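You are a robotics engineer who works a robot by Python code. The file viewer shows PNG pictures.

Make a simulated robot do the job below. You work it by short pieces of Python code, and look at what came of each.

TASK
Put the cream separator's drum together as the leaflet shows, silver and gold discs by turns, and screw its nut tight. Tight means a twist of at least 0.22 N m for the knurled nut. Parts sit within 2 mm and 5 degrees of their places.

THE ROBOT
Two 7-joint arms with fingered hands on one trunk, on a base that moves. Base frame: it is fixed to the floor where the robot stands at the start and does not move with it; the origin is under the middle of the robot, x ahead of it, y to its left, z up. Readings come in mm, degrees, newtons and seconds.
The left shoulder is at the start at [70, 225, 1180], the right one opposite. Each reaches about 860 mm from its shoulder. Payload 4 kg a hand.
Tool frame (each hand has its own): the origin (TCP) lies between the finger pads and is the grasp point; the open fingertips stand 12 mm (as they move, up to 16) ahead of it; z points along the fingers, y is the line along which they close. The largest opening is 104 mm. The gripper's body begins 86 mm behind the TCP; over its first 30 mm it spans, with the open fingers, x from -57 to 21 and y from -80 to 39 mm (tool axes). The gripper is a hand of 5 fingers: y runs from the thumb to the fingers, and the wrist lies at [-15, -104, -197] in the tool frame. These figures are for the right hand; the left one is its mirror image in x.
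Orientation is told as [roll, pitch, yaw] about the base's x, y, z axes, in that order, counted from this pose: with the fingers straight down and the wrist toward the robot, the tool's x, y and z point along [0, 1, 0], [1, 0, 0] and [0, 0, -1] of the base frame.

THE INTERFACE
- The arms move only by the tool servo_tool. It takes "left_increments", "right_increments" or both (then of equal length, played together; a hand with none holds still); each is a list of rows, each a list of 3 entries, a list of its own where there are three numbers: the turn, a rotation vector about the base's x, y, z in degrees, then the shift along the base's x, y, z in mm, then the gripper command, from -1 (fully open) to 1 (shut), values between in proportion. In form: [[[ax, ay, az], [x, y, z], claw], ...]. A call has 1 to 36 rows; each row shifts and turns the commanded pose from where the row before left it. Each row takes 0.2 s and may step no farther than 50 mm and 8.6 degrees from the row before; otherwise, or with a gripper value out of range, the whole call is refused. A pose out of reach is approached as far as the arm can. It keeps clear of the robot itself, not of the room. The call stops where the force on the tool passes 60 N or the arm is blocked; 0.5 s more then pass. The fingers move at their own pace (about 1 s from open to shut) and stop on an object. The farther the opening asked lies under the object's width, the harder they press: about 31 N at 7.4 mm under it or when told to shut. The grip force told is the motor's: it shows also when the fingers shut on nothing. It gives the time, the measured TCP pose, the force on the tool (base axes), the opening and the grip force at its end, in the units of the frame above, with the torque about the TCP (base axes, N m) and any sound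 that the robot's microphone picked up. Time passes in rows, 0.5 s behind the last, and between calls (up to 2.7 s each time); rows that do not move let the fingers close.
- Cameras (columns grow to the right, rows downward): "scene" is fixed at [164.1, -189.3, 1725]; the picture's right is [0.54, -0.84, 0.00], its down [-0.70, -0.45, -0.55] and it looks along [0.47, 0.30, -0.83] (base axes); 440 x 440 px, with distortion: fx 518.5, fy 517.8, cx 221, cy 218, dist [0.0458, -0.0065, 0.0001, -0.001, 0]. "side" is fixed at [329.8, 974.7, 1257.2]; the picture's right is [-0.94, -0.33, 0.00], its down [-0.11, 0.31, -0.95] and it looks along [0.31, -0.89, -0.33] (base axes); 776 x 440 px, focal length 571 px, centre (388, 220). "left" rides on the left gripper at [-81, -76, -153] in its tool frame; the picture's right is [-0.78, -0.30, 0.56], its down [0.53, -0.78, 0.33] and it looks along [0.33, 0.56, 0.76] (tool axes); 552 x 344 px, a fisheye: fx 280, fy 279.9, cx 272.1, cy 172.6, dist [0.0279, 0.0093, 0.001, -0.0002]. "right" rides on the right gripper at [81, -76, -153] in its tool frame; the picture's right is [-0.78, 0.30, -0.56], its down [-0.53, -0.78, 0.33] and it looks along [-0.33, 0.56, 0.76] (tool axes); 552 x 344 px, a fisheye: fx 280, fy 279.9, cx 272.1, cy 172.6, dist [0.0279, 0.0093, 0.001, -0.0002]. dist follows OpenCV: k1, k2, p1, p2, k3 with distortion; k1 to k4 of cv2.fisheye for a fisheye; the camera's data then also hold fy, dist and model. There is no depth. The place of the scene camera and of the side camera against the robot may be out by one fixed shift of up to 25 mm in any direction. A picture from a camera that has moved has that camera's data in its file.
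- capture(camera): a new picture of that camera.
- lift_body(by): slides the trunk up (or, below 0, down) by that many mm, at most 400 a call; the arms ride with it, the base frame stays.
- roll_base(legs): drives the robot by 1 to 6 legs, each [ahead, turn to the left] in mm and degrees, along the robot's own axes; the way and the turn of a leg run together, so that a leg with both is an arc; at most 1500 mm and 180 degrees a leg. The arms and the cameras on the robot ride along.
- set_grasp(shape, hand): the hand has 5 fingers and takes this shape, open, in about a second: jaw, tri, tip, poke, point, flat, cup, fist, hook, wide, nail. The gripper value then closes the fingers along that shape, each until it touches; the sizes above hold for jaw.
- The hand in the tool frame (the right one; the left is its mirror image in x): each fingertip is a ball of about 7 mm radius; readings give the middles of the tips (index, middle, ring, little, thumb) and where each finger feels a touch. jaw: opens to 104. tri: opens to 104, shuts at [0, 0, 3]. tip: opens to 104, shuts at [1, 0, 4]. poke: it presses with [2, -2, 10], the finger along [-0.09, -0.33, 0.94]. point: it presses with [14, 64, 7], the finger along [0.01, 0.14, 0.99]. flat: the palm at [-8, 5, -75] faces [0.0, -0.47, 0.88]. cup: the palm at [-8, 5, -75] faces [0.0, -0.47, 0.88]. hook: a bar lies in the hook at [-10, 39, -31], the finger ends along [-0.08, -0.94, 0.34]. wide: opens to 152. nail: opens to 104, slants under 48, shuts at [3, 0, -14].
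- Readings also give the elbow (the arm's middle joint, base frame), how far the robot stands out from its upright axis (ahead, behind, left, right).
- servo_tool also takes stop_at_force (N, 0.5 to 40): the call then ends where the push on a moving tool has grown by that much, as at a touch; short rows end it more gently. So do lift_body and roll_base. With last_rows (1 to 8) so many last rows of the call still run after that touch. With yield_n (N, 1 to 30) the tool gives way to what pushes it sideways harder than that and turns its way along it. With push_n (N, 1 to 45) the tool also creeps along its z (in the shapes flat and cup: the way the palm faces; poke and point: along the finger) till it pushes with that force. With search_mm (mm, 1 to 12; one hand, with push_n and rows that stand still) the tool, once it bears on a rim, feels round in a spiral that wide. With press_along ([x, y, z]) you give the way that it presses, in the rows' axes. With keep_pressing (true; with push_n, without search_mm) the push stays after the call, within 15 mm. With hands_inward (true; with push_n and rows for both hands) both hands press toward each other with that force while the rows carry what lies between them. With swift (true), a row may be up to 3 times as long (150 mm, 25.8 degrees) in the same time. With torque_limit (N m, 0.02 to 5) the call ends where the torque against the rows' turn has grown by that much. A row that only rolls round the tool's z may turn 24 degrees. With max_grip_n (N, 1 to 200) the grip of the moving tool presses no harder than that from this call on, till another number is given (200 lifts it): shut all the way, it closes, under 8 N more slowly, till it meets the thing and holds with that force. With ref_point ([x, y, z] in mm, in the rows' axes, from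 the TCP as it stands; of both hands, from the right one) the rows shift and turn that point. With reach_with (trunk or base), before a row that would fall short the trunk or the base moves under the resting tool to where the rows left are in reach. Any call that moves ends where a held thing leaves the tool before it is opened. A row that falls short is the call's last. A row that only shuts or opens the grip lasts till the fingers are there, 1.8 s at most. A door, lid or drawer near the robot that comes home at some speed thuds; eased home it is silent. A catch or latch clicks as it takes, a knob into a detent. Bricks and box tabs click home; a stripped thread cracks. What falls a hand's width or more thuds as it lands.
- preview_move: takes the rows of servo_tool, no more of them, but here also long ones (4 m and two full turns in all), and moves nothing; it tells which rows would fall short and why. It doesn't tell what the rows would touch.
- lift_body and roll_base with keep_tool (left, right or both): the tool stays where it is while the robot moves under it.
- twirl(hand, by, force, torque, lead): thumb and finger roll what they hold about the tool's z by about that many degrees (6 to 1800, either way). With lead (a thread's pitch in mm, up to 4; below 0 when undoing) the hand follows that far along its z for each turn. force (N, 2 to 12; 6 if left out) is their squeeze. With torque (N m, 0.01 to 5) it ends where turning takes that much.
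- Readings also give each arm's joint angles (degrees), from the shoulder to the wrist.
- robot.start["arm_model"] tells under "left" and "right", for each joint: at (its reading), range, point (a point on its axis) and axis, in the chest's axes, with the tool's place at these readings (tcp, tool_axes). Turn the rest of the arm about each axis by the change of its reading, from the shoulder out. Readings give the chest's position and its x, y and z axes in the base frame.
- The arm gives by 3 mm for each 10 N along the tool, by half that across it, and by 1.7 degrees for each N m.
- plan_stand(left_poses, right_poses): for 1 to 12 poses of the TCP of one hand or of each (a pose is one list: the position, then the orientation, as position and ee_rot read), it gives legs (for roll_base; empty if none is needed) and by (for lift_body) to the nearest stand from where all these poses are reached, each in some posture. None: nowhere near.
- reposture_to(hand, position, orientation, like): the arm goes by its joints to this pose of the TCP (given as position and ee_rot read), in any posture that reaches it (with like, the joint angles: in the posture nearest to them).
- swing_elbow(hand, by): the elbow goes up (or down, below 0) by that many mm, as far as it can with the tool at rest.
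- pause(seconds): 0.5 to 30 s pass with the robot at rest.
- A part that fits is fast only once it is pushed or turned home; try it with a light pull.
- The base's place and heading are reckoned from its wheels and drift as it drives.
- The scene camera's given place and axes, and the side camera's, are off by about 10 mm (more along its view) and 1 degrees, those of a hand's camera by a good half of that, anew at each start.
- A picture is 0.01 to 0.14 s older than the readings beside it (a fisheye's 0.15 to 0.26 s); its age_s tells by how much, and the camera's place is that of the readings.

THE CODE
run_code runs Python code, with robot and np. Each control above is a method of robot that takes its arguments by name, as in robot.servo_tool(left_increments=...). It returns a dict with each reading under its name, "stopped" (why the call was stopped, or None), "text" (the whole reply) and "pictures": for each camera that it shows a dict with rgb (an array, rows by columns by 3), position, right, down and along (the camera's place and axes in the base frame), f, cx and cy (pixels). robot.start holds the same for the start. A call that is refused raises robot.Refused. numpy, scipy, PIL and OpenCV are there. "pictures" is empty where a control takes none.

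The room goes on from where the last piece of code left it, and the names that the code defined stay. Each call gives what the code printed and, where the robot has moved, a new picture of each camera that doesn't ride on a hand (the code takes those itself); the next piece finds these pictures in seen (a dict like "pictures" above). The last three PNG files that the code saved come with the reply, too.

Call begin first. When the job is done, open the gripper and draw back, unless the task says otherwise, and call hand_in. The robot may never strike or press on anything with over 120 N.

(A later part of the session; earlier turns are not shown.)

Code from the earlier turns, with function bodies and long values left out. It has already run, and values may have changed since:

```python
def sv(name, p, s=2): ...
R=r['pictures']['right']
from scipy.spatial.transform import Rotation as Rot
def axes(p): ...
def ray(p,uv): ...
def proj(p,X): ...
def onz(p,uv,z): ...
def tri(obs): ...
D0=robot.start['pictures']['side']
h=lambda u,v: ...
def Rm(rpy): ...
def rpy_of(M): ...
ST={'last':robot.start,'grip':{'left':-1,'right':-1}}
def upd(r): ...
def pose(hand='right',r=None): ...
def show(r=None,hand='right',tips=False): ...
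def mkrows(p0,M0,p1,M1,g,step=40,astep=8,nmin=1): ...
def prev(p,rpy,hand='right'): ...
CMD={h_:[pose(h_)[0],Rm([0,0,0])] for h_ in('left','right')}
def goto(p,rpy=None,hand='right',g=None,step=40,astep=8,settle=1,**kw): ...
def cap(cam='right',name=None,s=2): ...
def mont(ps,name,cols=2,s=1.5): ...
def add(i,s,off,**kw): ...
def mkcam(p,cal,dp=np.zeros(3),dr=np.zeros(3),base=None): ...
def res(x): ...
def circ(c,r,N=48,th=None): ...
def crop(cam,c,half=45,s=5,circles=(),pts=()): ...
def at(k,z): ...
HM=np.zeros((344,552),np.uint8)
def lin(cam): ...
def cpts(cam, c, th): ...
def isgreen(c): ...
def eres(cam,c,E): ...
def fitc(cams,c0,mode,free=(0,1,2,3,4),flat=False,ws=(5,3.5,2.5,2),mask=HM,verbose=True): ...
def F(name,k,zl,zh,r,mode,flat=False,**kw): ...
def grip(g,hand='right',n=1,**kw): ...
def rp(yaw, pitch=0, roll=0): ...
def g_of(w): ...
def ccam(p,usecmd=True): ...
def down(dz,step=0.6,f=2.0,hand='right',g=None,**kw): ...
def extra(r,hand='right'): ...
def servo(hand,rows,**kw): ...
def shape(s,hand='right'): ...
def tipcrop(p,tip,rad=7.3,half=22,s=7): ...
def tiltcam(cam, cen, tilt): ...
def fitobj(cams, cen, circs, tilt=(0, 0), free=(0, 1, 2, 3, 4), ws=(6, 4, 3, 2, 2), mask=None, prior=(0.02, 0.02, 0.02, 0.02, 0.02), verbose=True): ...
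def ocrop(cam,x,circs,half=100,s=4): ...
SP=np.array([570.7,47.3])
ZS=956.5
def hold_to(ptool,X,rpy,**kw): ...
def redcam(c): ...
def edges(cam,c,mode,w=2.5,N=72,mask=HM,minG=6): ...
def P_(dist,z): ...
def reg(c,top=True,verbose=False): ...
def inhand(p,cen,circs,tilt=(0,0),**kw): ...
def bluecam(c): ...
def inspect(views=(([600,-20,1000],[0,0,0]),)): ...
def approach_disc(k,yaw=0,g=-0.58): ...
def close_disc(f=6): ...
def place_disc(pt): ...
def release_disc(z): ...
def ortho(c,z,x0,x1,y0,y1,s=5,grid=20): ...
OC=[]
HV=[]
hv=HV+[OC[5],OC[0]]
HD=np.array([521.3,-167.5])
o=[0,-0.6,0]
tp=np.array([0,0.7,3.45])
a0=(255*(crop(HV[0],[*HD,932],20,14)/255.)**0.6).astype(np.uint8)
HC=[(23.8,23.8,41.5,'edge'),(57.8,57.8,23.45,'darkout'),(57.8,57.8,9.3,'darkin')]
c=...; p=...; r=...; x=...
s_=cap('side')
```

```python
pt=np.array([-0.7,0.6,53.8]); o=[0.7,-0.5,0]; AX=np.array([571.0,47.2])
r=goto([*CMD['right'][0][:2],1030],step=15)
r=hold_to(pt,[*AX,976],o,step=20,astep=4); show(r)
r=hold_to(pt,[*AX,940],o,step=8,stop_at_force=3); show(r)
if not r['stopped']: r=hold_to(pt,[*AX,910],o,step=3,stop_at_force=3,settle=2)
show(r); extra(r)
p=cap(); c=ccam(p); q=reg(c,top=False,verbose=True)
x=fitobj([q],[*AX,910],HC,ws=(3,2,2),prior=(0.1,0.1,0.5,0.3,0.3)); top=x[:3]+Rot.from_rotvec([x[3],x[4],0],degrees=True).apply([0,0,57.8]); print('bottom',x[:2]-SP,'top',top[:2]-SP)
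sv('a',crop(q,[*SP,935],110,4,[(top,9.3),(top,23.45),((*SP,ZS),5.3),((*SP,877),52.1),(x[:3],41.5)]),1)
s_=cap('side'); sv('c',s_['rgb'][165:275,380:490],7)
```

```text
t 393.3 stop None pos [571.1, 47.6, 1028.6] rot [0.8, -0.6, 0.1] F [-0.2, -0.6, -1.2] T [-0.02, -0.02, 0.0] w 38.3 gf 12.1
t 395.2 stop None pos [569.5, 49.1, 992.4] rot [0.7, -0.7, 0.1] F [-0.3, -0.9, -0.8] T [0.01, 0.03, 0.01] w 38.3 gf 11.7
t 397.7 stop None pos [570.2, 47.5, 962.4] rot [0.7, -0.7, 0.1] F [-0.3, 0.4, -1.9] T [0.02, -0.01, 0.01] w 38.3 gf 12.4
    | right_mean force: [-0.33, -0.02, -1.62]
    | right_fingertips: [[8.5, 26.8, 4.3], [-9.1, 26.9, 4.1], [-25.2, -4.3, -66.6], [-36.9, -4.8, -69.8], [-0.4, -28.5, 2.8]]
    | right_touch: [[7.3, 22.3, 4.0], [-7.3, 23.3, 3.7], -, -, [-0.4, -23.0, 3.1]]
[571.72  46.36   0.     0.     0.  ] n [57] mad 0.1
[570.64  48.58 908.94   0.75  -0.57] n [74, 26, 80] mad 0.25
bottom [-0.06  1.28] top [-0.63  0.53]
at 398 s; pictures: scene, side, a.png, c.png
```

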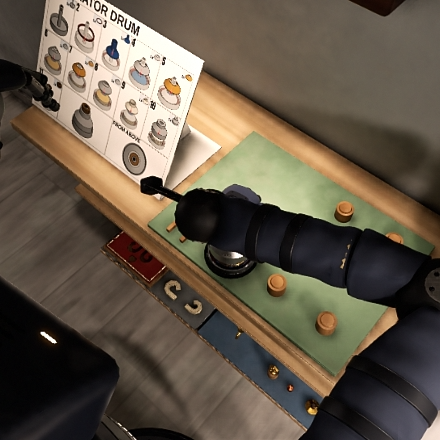

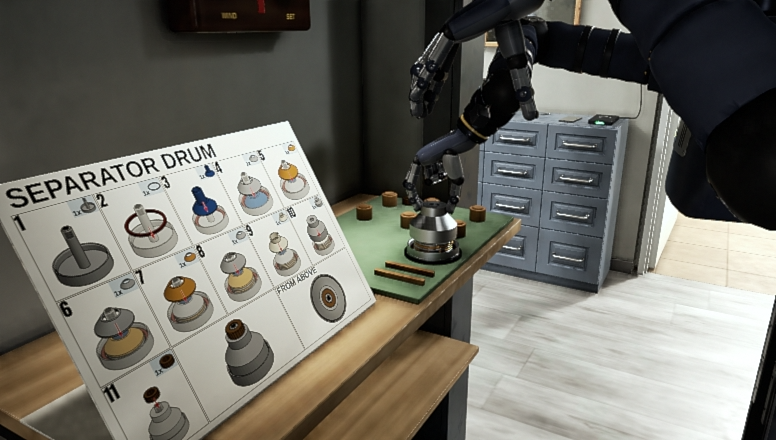

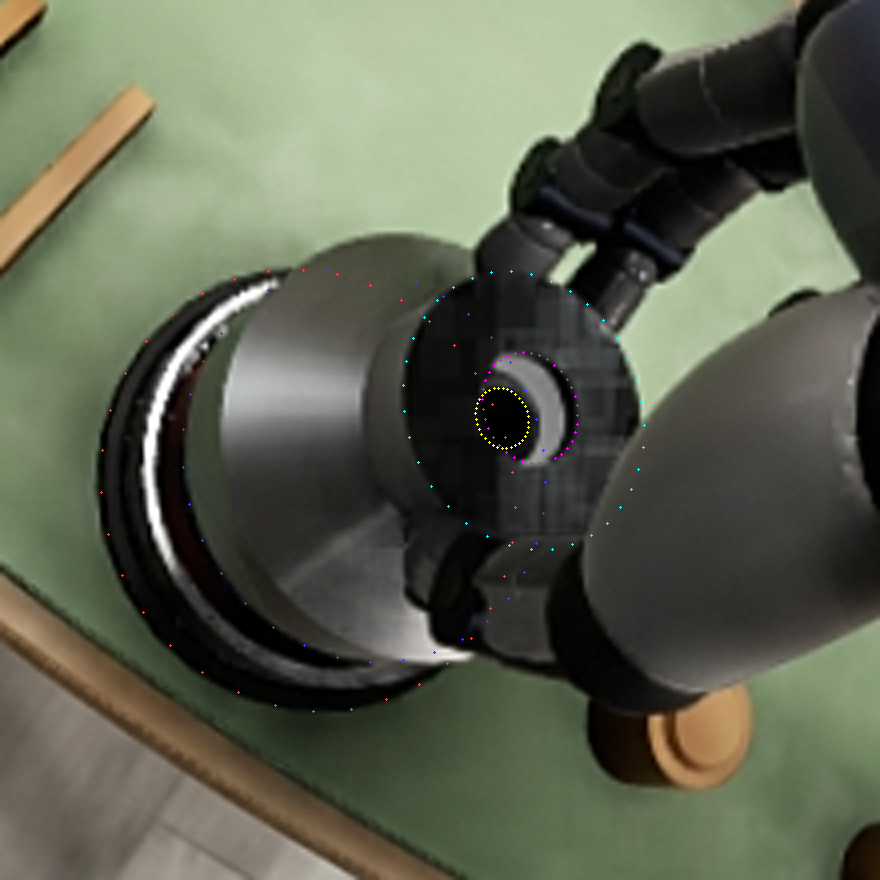

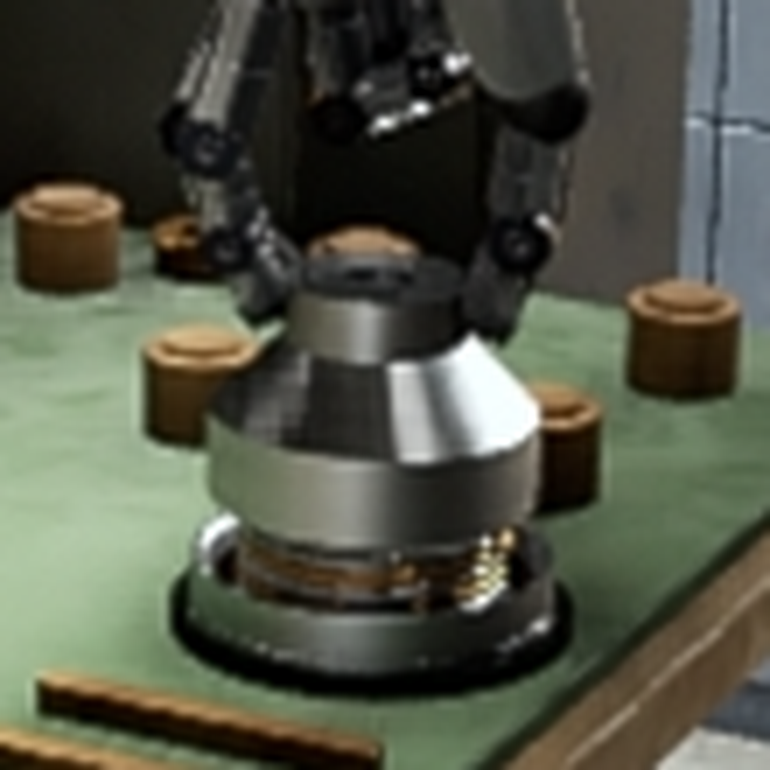

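```python
r=goto(CMD['right'][0]+[0.5,-0.6,0],step=1,settle=0)
r=down(31,0.6,3); show(r); extra(r); print('bottom z',r['right_position'][2]-53.8)
p=cap(); c=ccam(p); sv('a',crop(c,[*SP,920],110,4),1)
s_=cap('side'); sv('c',s_['rgb'][165:275,380:490],7)
```

```text
t 407.4 stop stopped in row 6 (right hand): the force on the tool changed by as much as was asked; the commanded pose now lies on the row's line, as far along as the tool got pos [570.1, 47.2, 940.7] rot [0.7, -0.7, 0.1] F [0.0, 0.2, -1.0] T [-0.02, 0.03, -0.02] w 39.3 gf 11.7
    | right_fingertips: [[8.5, 26.8, 4.3], [-9.1, 26.9, 4.1], [-25.2, -4.3, -66.6], [-36.9, -4.8, -69.8], [-1.4, -27.7, 2.3]]
    | right_touch: [[7.5, 23.3, 4.1], [-8.6, 23.1, 4.3], -, -, [0.0, -22.4, 2.6]]
    | stopped in row 6 (right hand): the force on the tool changed by as much as was asked; the commanded pose now lies on the row's line, as far along as the tool got
bottom z 886.9000000000001
at 407 s; pictures: scene, side, a.png, c.png
```

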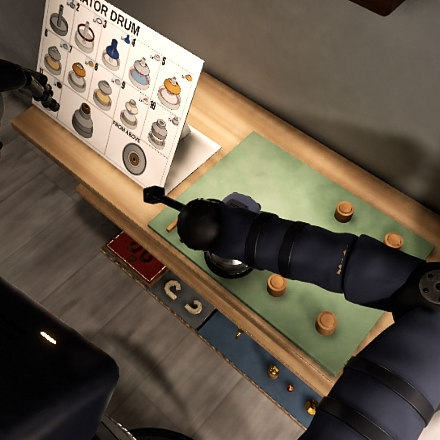

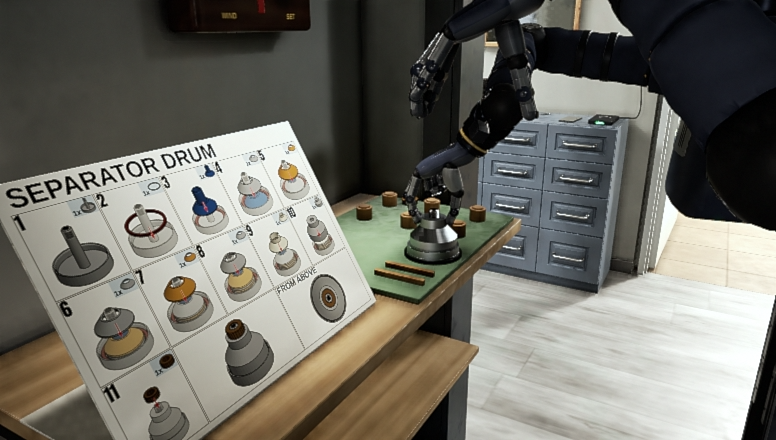

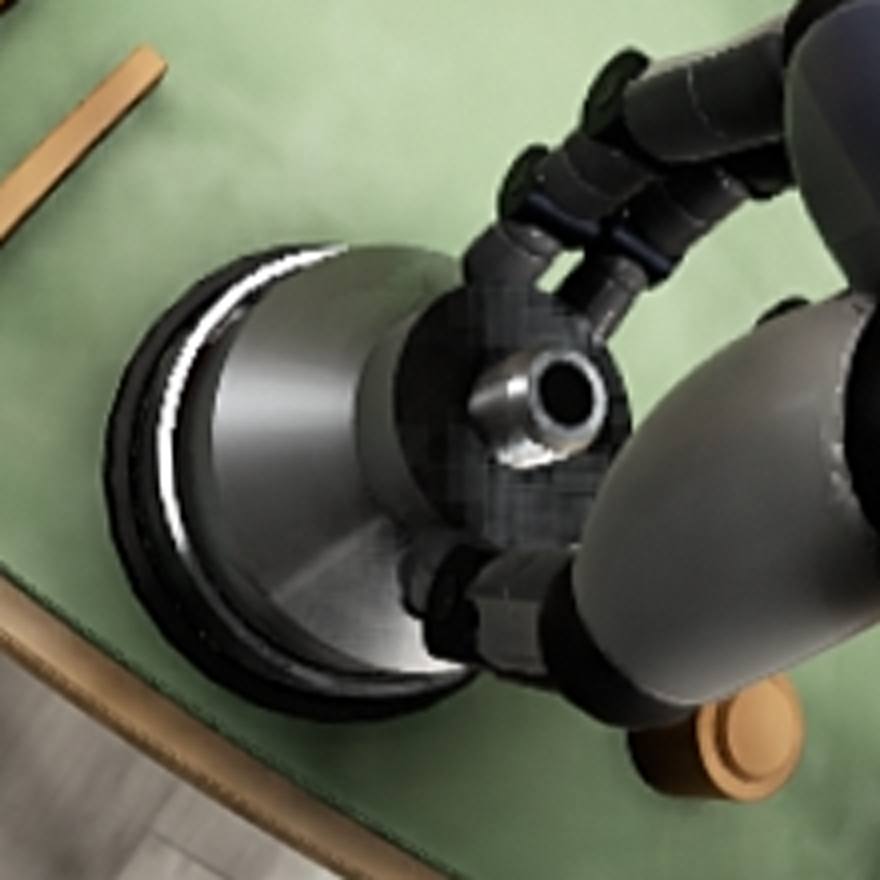

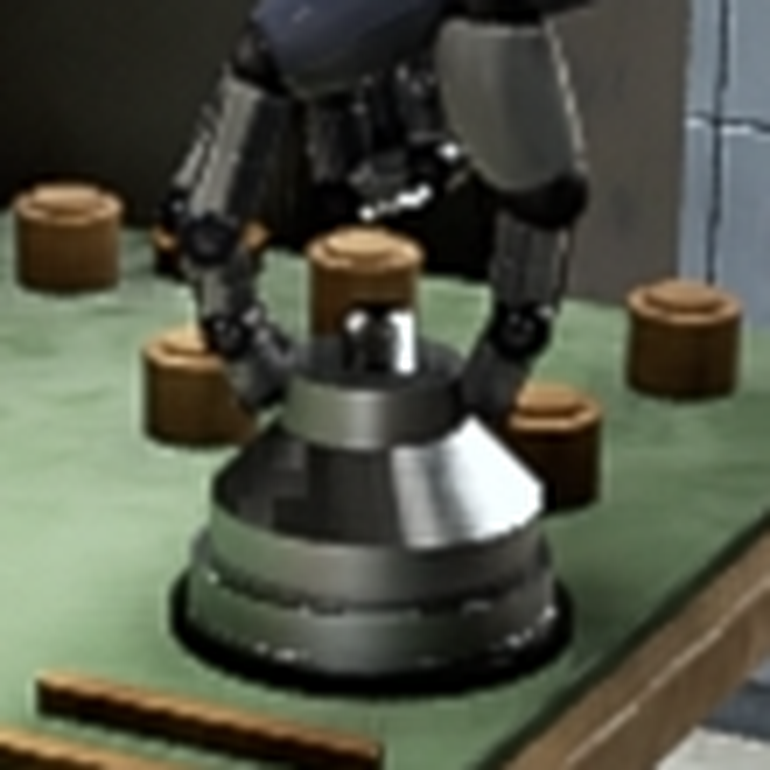

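```python
for i in range(5):
    r=servo('right',[[[0,0,0],[0,0,-0.6],1]]*2+[[[0,0,0],[0,0,0],1]]*3,stop_at_force=6); print(CMD['right'][0],r['right_position'],r.get('right_mean force'),r['right_fingertips'][0],r['right_fingertips'][4],r['stopped'])
    if r['stopped'] or r['right_mean force'][2]>4: break
p=cap(); c=ccam(p); q=reg(c,top=True,verbose=True)
x=fitobj([q],[*SP,884],HC[:1]+[(57.8,57.8,23.45,'edge')],ws=(3,2,2))
sv('a',ocrop(q,x,HC,110),1)
```

```text
[569.93  46.89 939.  ] [570.3, 47.0, 940.3] [0.04, 1.33, 1.68] [8.5, 26.8, 4.3] [0.1, -26.7, 3.3] None
[569.93  46.89 937.8 ] [570.3, 46.5, 938.8] [0.42, 0.2, 2.54] [8.5, 26.8, 4.3] [0.0, -28.1, 2.6] None
[569.93  46.89 936.6 ] [569.9, 46.4, 938.5] [0.83, 0.35, 4.48] [8.5, 26.8, 4.3] [0.8, -27.7, 3.2] None
[571.49  46.89   0.     0.     0.  ] n [66, 120] mad 0.12
[570.95  46.71 883.64   0.22   0.58] n [75, 85] mad 0.19
at 411 s; pictures: scene, side, a.png
```

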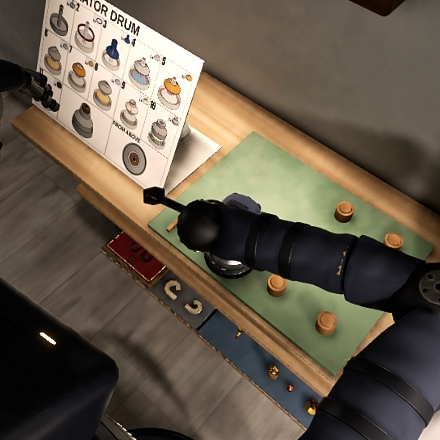

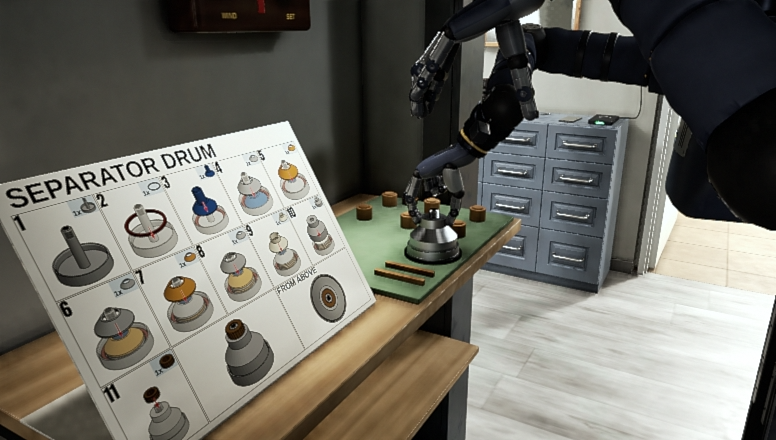

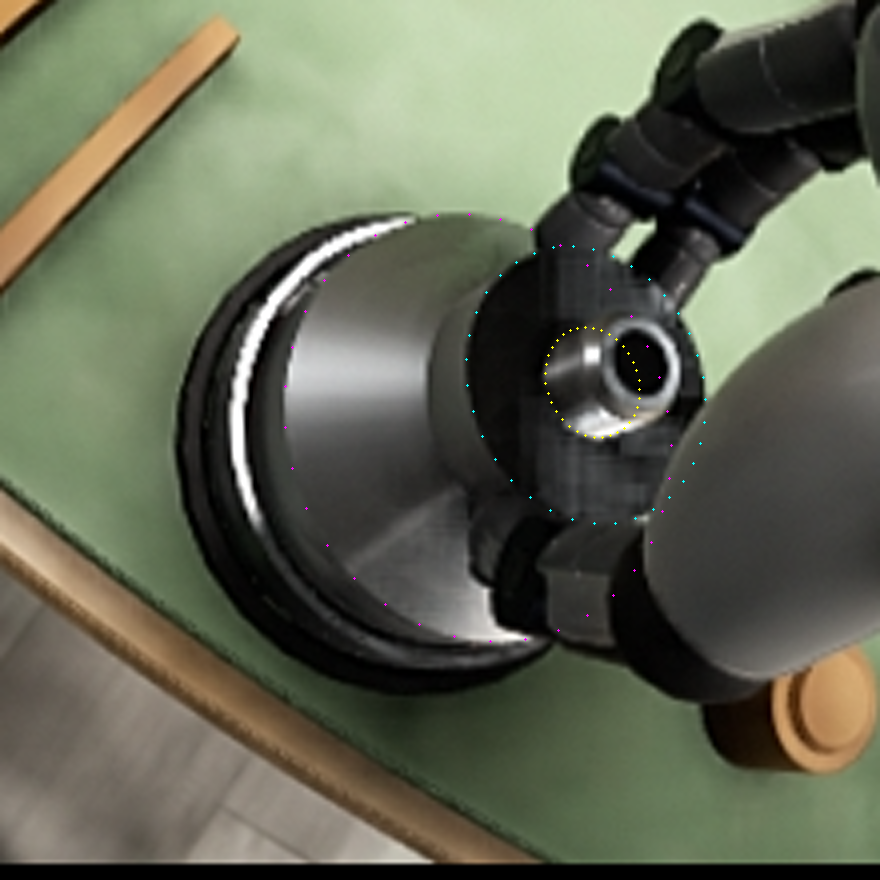

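```python
r=goto(CMD['right'][0]+[0,0,2.4],step=1,settle=1)
r=grip(-0.3,n=3); show(r); extra(r)
r=goto([*CMD['right'][0][:2],995],step=20)
VR=inspect((([600,-20,1000],[0,0,0]),([575,-40,1000],[0,-25,0])))
x=fitobj(VR,[*SP,883.6],HC[:1]+[(57.8,57.8,23.45,'edge')],ws=(3,2,2),mask=HM)
mont([ocrop(q,x,HC,75,5) for q in VR],'a',2,1)
NT=np.array([701.9,-229.6]); NV=[]
r=goto([640,-120,1000],[0,0,0])
for P,o_ in [([720,-220,960],[0,0,0]),([700,-225,930],[0,0,0])]:
    r=goto(P,o_,g=-0.1,settle=2,step=30); NV.append(ccam(cap())); print(r['right_elbow'],r['stopped'])
def gam(a,g=0.6): return (255*(a/255.)**g).astype(np.uint8)
mont([gam(crop(c,[*NT,880],45,8,[((*NT,884.3),18),((*NT,872),18),((*NT,884.3),9)])) for c in NV],'b',2,1)
```

```text
t 413.7 stop None pos [568.4, 45.7, 938.1] rot [0.8, -0.7, 0.2] F [-0.3, 0.5, -0.2] T [0.01, -0.03, -0.01] w 65.2 gf 0.1
    | right_mean force: [0.29, 0.09, 0.55]
    | right_fingertips: [[8.6, 40.6, 4.4], [-8.3, 39.7, 3.5], [-25.1, -6.8, -55.3], [-36.0, -8.3, -62.0], [1.6, -41.6, 3.2]]
[570.81  46.61 885.49   0.07  -0.1 ] n [97, 120, 87, 116] mad 0.23
[392.2, -436.8, 1220.8] None
[381.5, -448.5, 1210.9] None
at 421 s; hardest press of base, trunk or arm so far: 31 N; pictures: scene, side, a.png, b.png
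```

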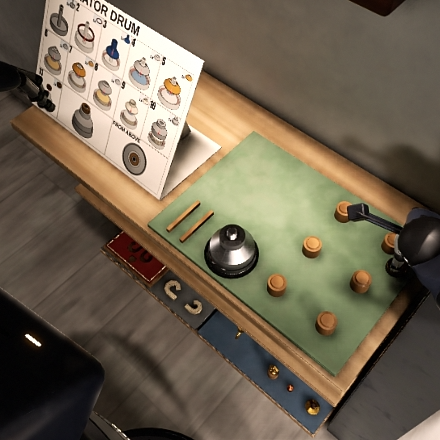

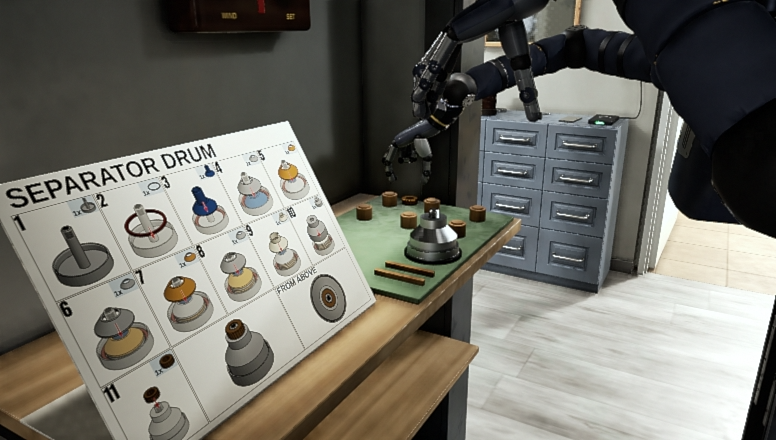

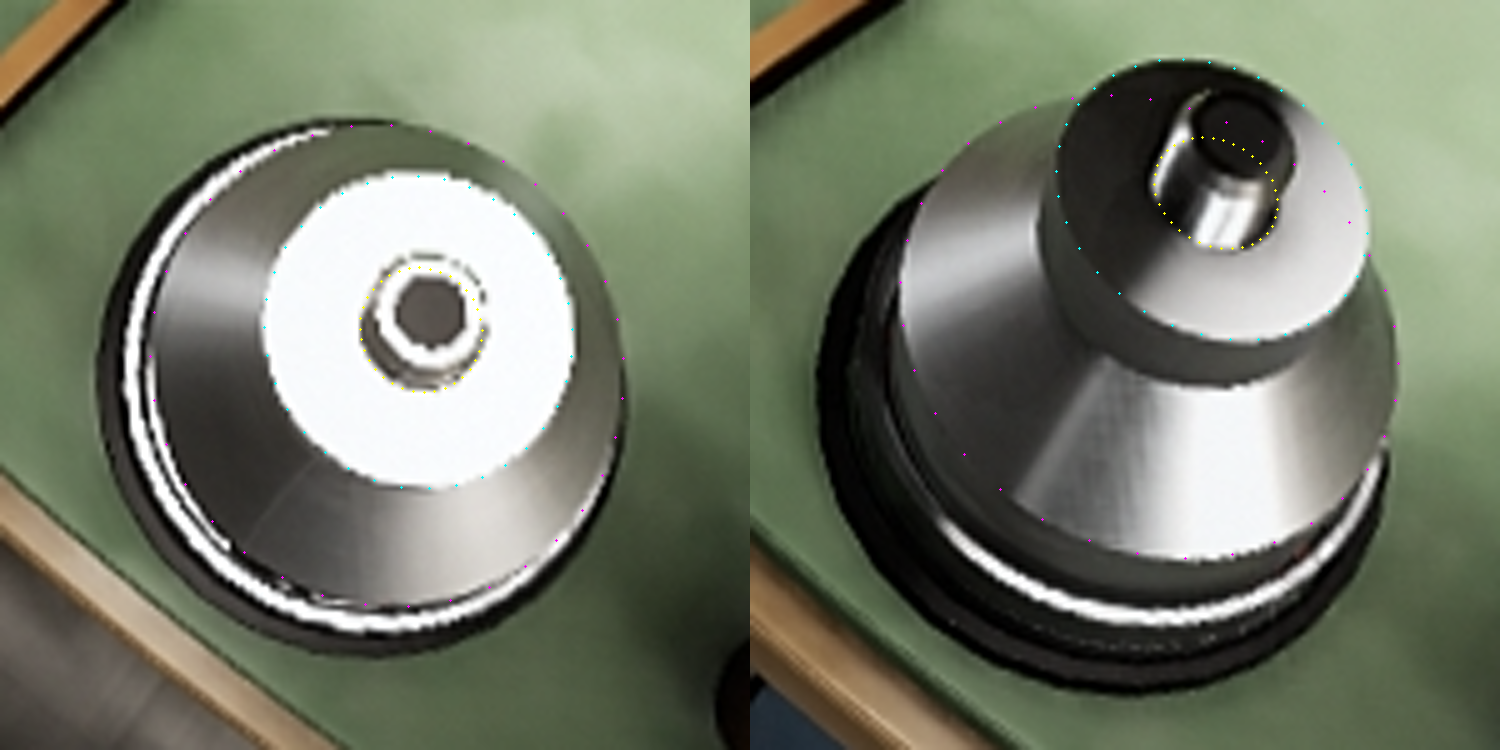

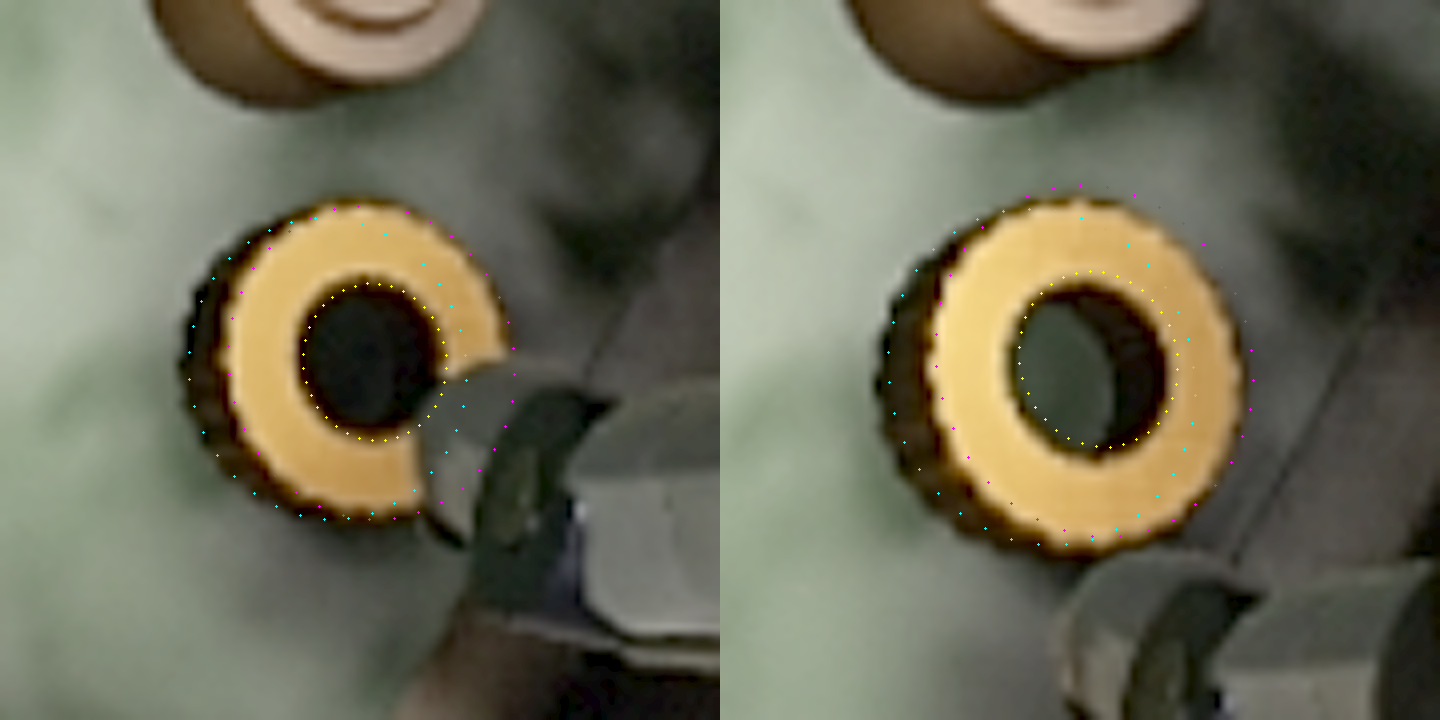

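```python
print(ST['last']['text'])
def az(c,uvs):
    d=ray(c,uvs); return c['position'][:2],np.degrees(np.arctan2(d[:,1],d[:,0]))
m=lambda u,v,s,o=(0,0):((u-o[0]+.5)/s-.5,(v-o[1]+.5)/s-.5)
obs=[az(R,[h(340,525),h(580,470),h(900,360)]),az(OC[0],[h(600,618),h(780,622)]),az(OC[5],[m(1200,477,1.5,(828,0)),m(1420,501,1.5,(828,0))]),az(D0,[(483,10),(481,150),(468,400)])]
for o_ in obs: print(o_)
A=[];b=[]
for p_,a in obs:
    t=np.radians(np.mean(a)); n_=np.array([-np.sin(t),np.cos(t)]); A.append(n_); b.append(n_@p_)
print(np.linalg.lstsq(np.array(A),np.array(b),rcond=None)); print(np.linalg.lstsq(np.array(A[:3]),np.array(b[:3]),rcond=None)[0])
sv('a',gam(cap('side')['rgb'][0:260,330:776]),3); sv('b',gam(cap('left')['rgb']),2); sv('c',gam(NV[1]['rgb']),2)
```

```text
t: 421.3
left_position: [445.6, 335.4, 1169.6]
left_ee_rot: [-0.3, -0.2, 0.0]
left_wrist_force: [0.8, 0.2, -0.6]
left_mean force: [-0.08, -0.13, 0.11]
left_torque: [0.01, 0.0, -0.01]
left_gripper_width: 103.6
left_gripper_force: 0.1
left_shape: jaw
left_fingertips: [[-6.2, 58.1, 3.1], [11.2, 59.4, 3.7], [27.7, 60.1, -0.3], [43.0, 56.8, -19.2], [0.3, -58.8, 2.8]]
left_joint angles: [76.5, 80.4, -29.8, 130.5, 90.9, -102.5, 46.1]
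left_elbow: [207.8, 549.1, 1179.4]
right_position: [703.2, -225.3, 931.7]
right_ee_rot: [-0.1, -0.5, 0.5]
right_wrist_force: [0.2, 0.2, -0.2]
right_mean force: [-0.31, -0.54, -0.37]
right_torque: [0.01, -0.02, 0.01]
right_gripper_width: 56.7
right_gripper_force: 0.1
right_shape: tri
right_fingertips: [[8.9, 35.7, 3.4], [-8.3, 36.2, 3.2], [-25.1, -6.8, -55.3], [-36.0, -8.3, -62.0], [-0.2, -36.9, 3.0]]
right_joint angles: [98.9, 45.8, -111.8, 94.2, -118.5, 51.4, -117.8]
right_elbow: [381.5, -448.5, 1210.9]
right joints allow a turn about the tool's z of: [130.0, -30.0]
the right forearm leant on something, up to 34 N
trunk travel left (down, up): [-674.0, 266.0]
robot x, y, heading: [72.8, 0.8, 0.0]
stands out: [702.0, 270.0, 628.0, 520.0]
chest position: [64.1, 5.9, 1176.8]
chest axes: [[1.0, 0.0001, 0.0042], [-0.0001, 1.0, -0.0053], [-0.0042, 0.0053, 1.0]]
hardest press of base, trunk or arm so far: 31 N
(array([ 372.3, -160.8]), array([-51.5 , -51.7 , -50.65]))
(array([477.71, -23.26]), array([-75.44, -75.66]))
(array([526.65, -95.07]), array([-80.54, -80.82]))
(array([329.8, 974.7]), array([-79.62, -80.13, -80.19]))
(array([ 578.11, -417.32]), array([8.74]), np.int32(2), array([1.96, 0.41]))
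[ 579.9  -419.79]
at 421 s; hardest press of base, trunk or arm so far: 31 N; pictures: a.png, b.png, c.png
```

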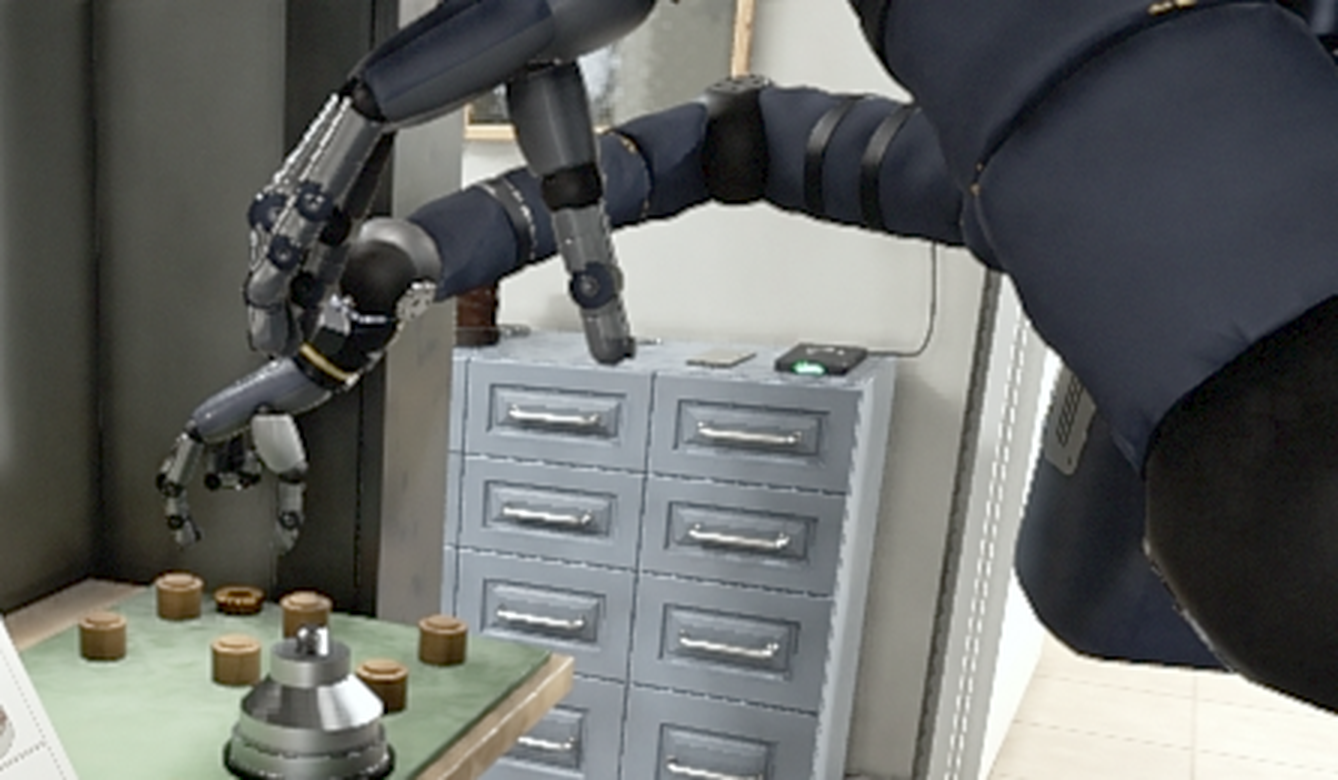

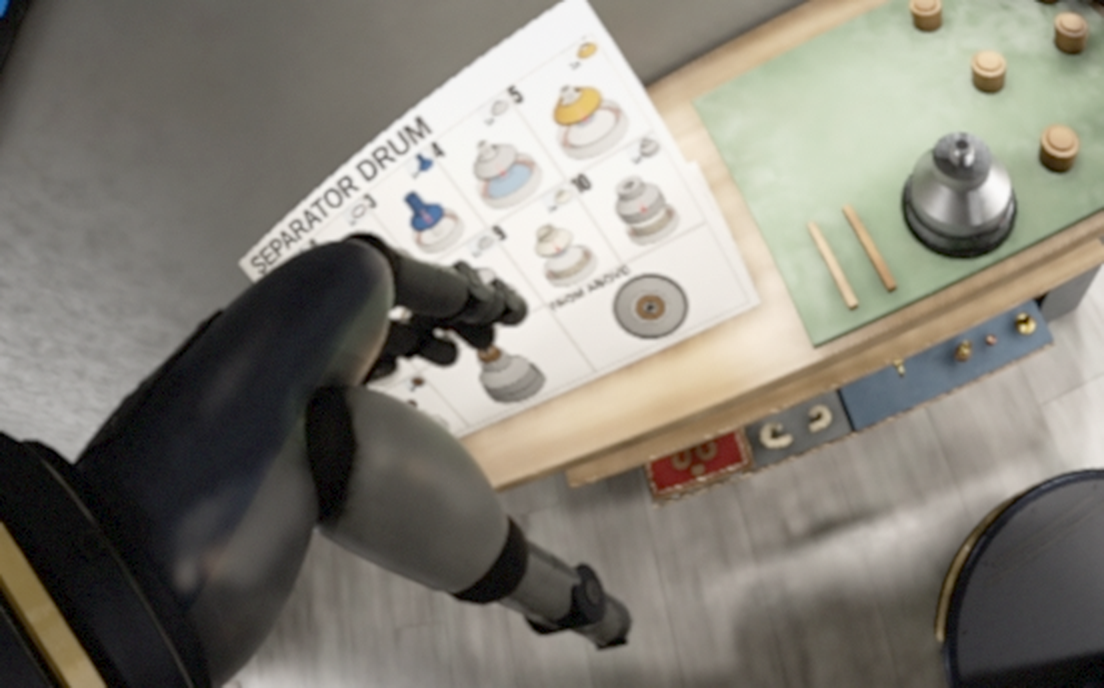

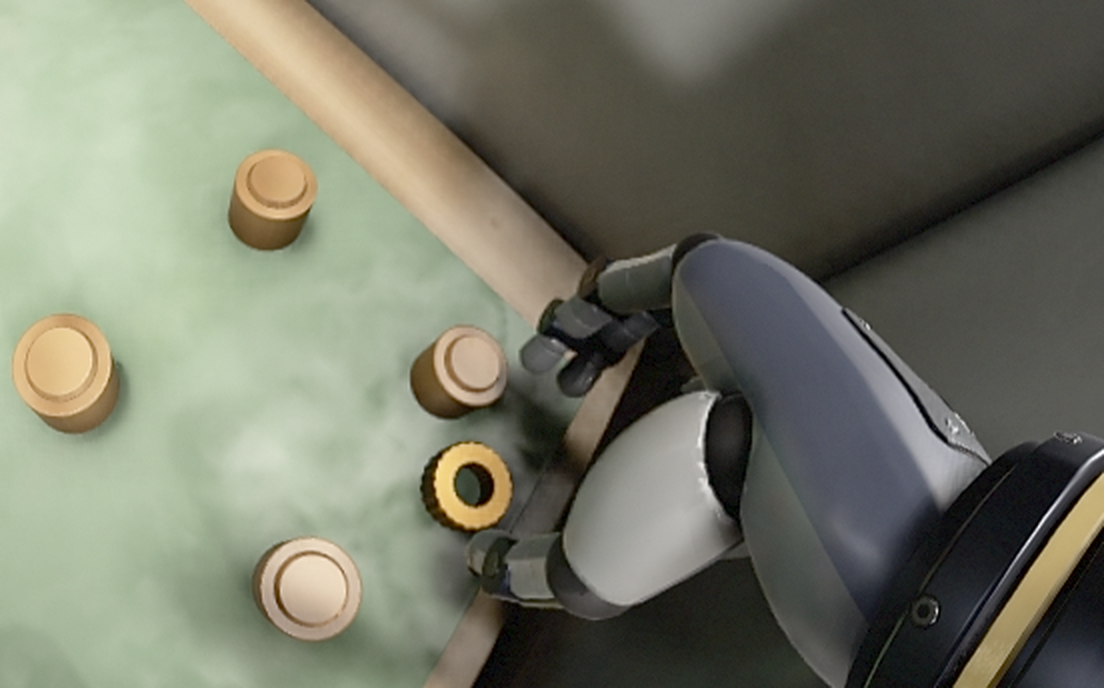

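```python
r=goto(CMD['right'][0]+[-25,90,35],step=25,settle=2); show(r,tips=True); extra(r); print(r['chest position'],r['chest axes'])
# near corner of the wall's end
a=cap('side')['rgb']; sv('a',gam(a[0:300,330:560],0.5),4)
mont([gam(q['rgb'],0.5) for q in (R,OC[0],OC[5],OC[13])],'b',2,1.5)
```

```text
t 422.8 stop None pos [680.0, -144.3, 960.6] rot [0.0, 0.0, -0.1] F [-0.3, 0.4, -0.1] T [-0.01, 0.0, -0.01] w 56.7 gf 0.1
   right_mean force [-0.3, 0.07, -0.27]
   right_fingertips [[8.9, 35.7, 3.4], [-8.3, 36.2, 3.2], [-25.1, -6.8, -55.3], [-36.0, -8.3, -62.0], [-0.2, -36.9, 3.0]]
   right_joint angles [102.4, 37.5, -110.0, 100.1, -118.8, 61.2, -106.1]
   right_elbow [406.6, -412.2, 1229.2]
   right joints allow a turn about the tool's z of [140.0, -40.0]
    | right_mean force: [-0.3, 0.07, -0.27]
    | right_fingertips: [[8.9, 35.7, 3.4], [-8.3, 36.2, 3.2], [-25.1, -6.8, -55.3], [-36.0, -8.3, -62.0], [-0.2, -36.9, 3.0]]
    | the right forearm leant on something, up to 24 N
    | hardest press of base, trunk or arm so far: 31 N
[69.4, 0.0, 1176.7] [[1.0, 0.0002, -0.0002], [-0.0002, 1.0, 0.0005], [0.0002, -0.0005, 1.0]]
at 423 s; hardest press of base, trunk or arm so far: 31 N; pictures: scene, side, a.png, b.png
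```

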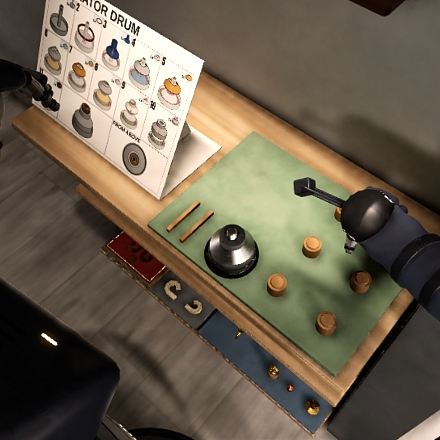

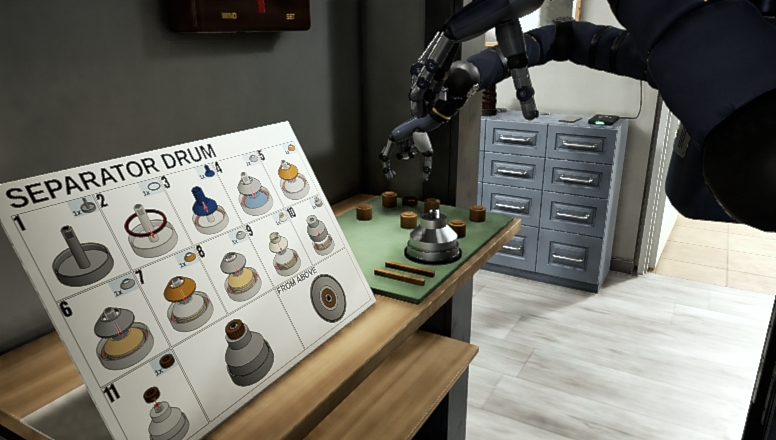

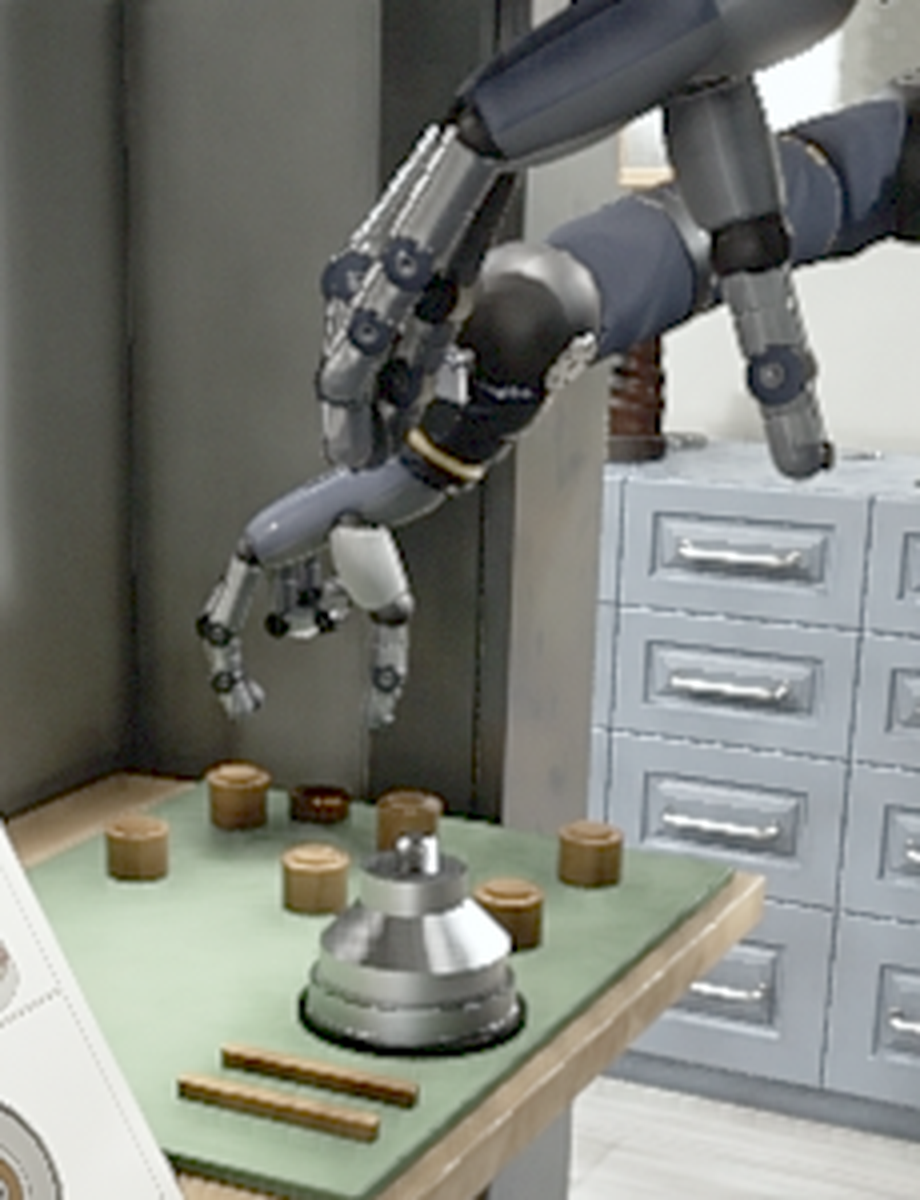

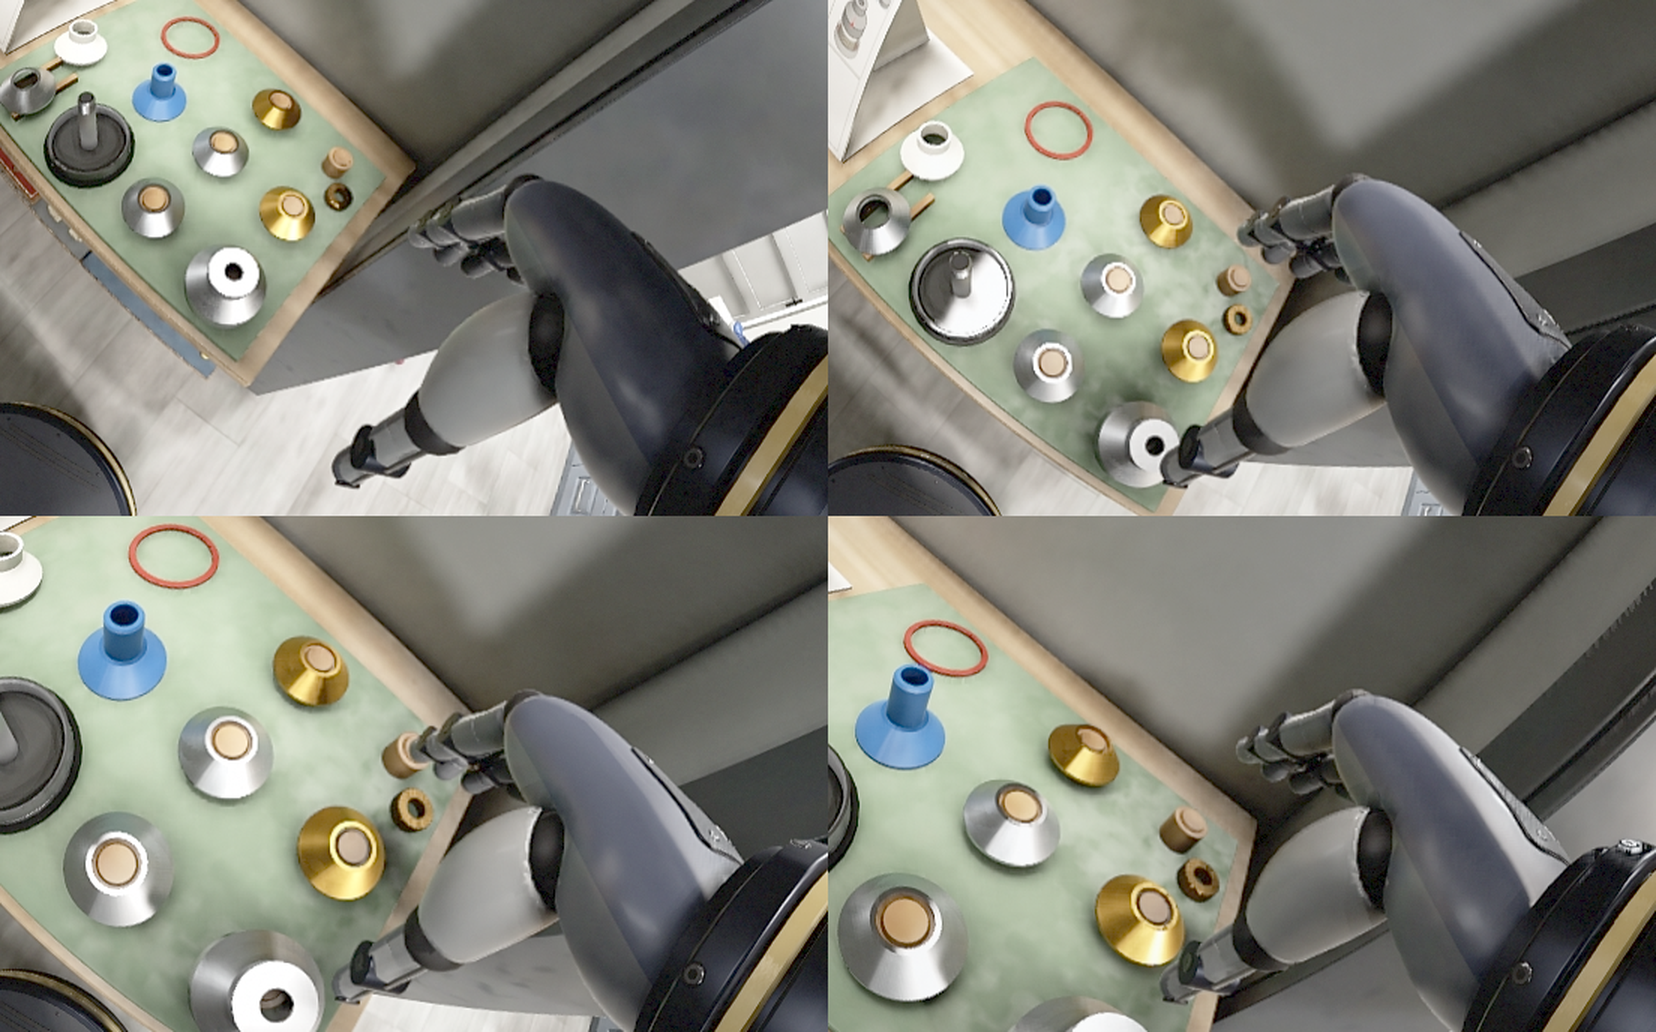

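```python
obs=[az(R,[h(440,392),h(640,258)]),az(D0,[(461.5,45),(458,130),(456,195)]),az(OC[13],[m(1225,1012,1.5,(828,516)),m(1300,972,1.5,(828,516)),m(1580,790,1.5,(828,516))])]
for o_ in obs: print(o_)
A=[];b=[]
for p_,a in obs:
    t=np.radians(np.mean(a)); n_=np.array([-np.sin(t),np.cos(t)]); A.append(n_); b.append(n_@p_)
WCN=np.linalg.lstsq(np.array(A),np.array(b),rcond=None)[0]; print('corner',WCN)
def clear(r=None):
    r=r or ST['last']; p,M=pose('right',r); w=p+M@[-15,-104,-197]; e=np.array(r['right_elbow'])
    d=(w-e)[:2]; t=np.clip((WCN-e[:2])@d/(d@d),0,1); return round(float(np.linalg.norm(e[:2]+t*d-WCN)),1),e,w
print('at contact',clear({'right_position':[703.2,-225.3,931.7],'right_ee_rot':[0,-0.5,0.5],'right_elbow':[381.5,-448.5,1210.9]}))
r=goto([680,-130,965],[0,-0.6,-45],astep=6,settle=1); show(r,tips=True); extra(r); print(clear())
r=upd(robot.swing_elbow(hand='right',by=100)); show(r,tips=True); extra(r); print(clear())
```

```text
(array([ 372.3, -160.8]), array([-28.22, -27.72]))
(array([329.8, 974.7]), array([-77.77, -77.76, -77.82]))
(array([467.83, -93.05]), array([-53.53, -53.2 , -54.53]))
corner [ 603.34 -282.01]
at contact (33.4, array([ 381.5, -448.5, 1210.9]), array([ 597.62, -241.22, 1127.78]))
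t 425.1 stop None pos [680.7, -130.0, 965.5] rot [0.2, -0.5, -45.1] F [-0.4, 0.0, 0.0] T [-0.02, -0.06, 0.0] w 56.7 gf 0.1
   right_fingertips [[8.9, 35.7, 3.4], [-8.3, 36.2, 3.2], [-25.1, -6.8, -55.3], [-36.0, -8.3, -62.0], [-0.2, -36.9, 3.0]]
   right_joint angles [100.9, 22.0, -107.8, 89.5, -114.5, 90.8, -66.1]
   right_elbow [446.8, -328.5, 1229.0]
   right joints allow a turn about the tool's z of [90.0, -80.0]
    | right_fingertips: [[8.9, 35.7, 3.4], [-8.3, 36.2, 3.2], [-25.1, -6.8, -55.3], [-36.0, -8.3, -62.0], [-0.2, -36.9, 3.0]]
    | hardest press of base, trunk or arm so far: 31 N
(113.4, array([ 446.8, -328.5, 1229. ]), array([ 594.97,  -66.19, 1161.53]))
t 426.3 stop None pos [681.8, -127.9, 967.2] rot [0.4, -0.6, -45.0] F [0.6, -0.4, 0.3] T [-0.01, -0.01, 0.02] w 56.7 gf 0.0
   right_fingertips [[8.9, 35.7, 3.4], [-8.3, 36.2, 3.2], [-25.1, -6.8, -55.3], [-36.0, -8.3, -62.0], [-0.2, -36.9, 3.0]]
   right_joint angles [120.9, 9.0, -138.7, 89.4, -91.7, 66.6, -60.3]
   right_elbow [428.8, -263.1, 1337.6]
    | right_fingertips: [[8.9, 35.7, 3.4], [-8.3, 36.2, 3.2], [-25.1, -6.8, -55.3], [-36.0, -8.3, -62.0], [-0.2, -36.9, 3.0]]
    | hardest press of base, trunk or arm so far: 31 N
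(145.9, array([ 428.8, -263.1, 1337.6]), array([ 595.23,  -64.49, 1162.99]))
at 426 s; hardest press of base, trunk or arm so far: 31 N; pictures: scene, side
```

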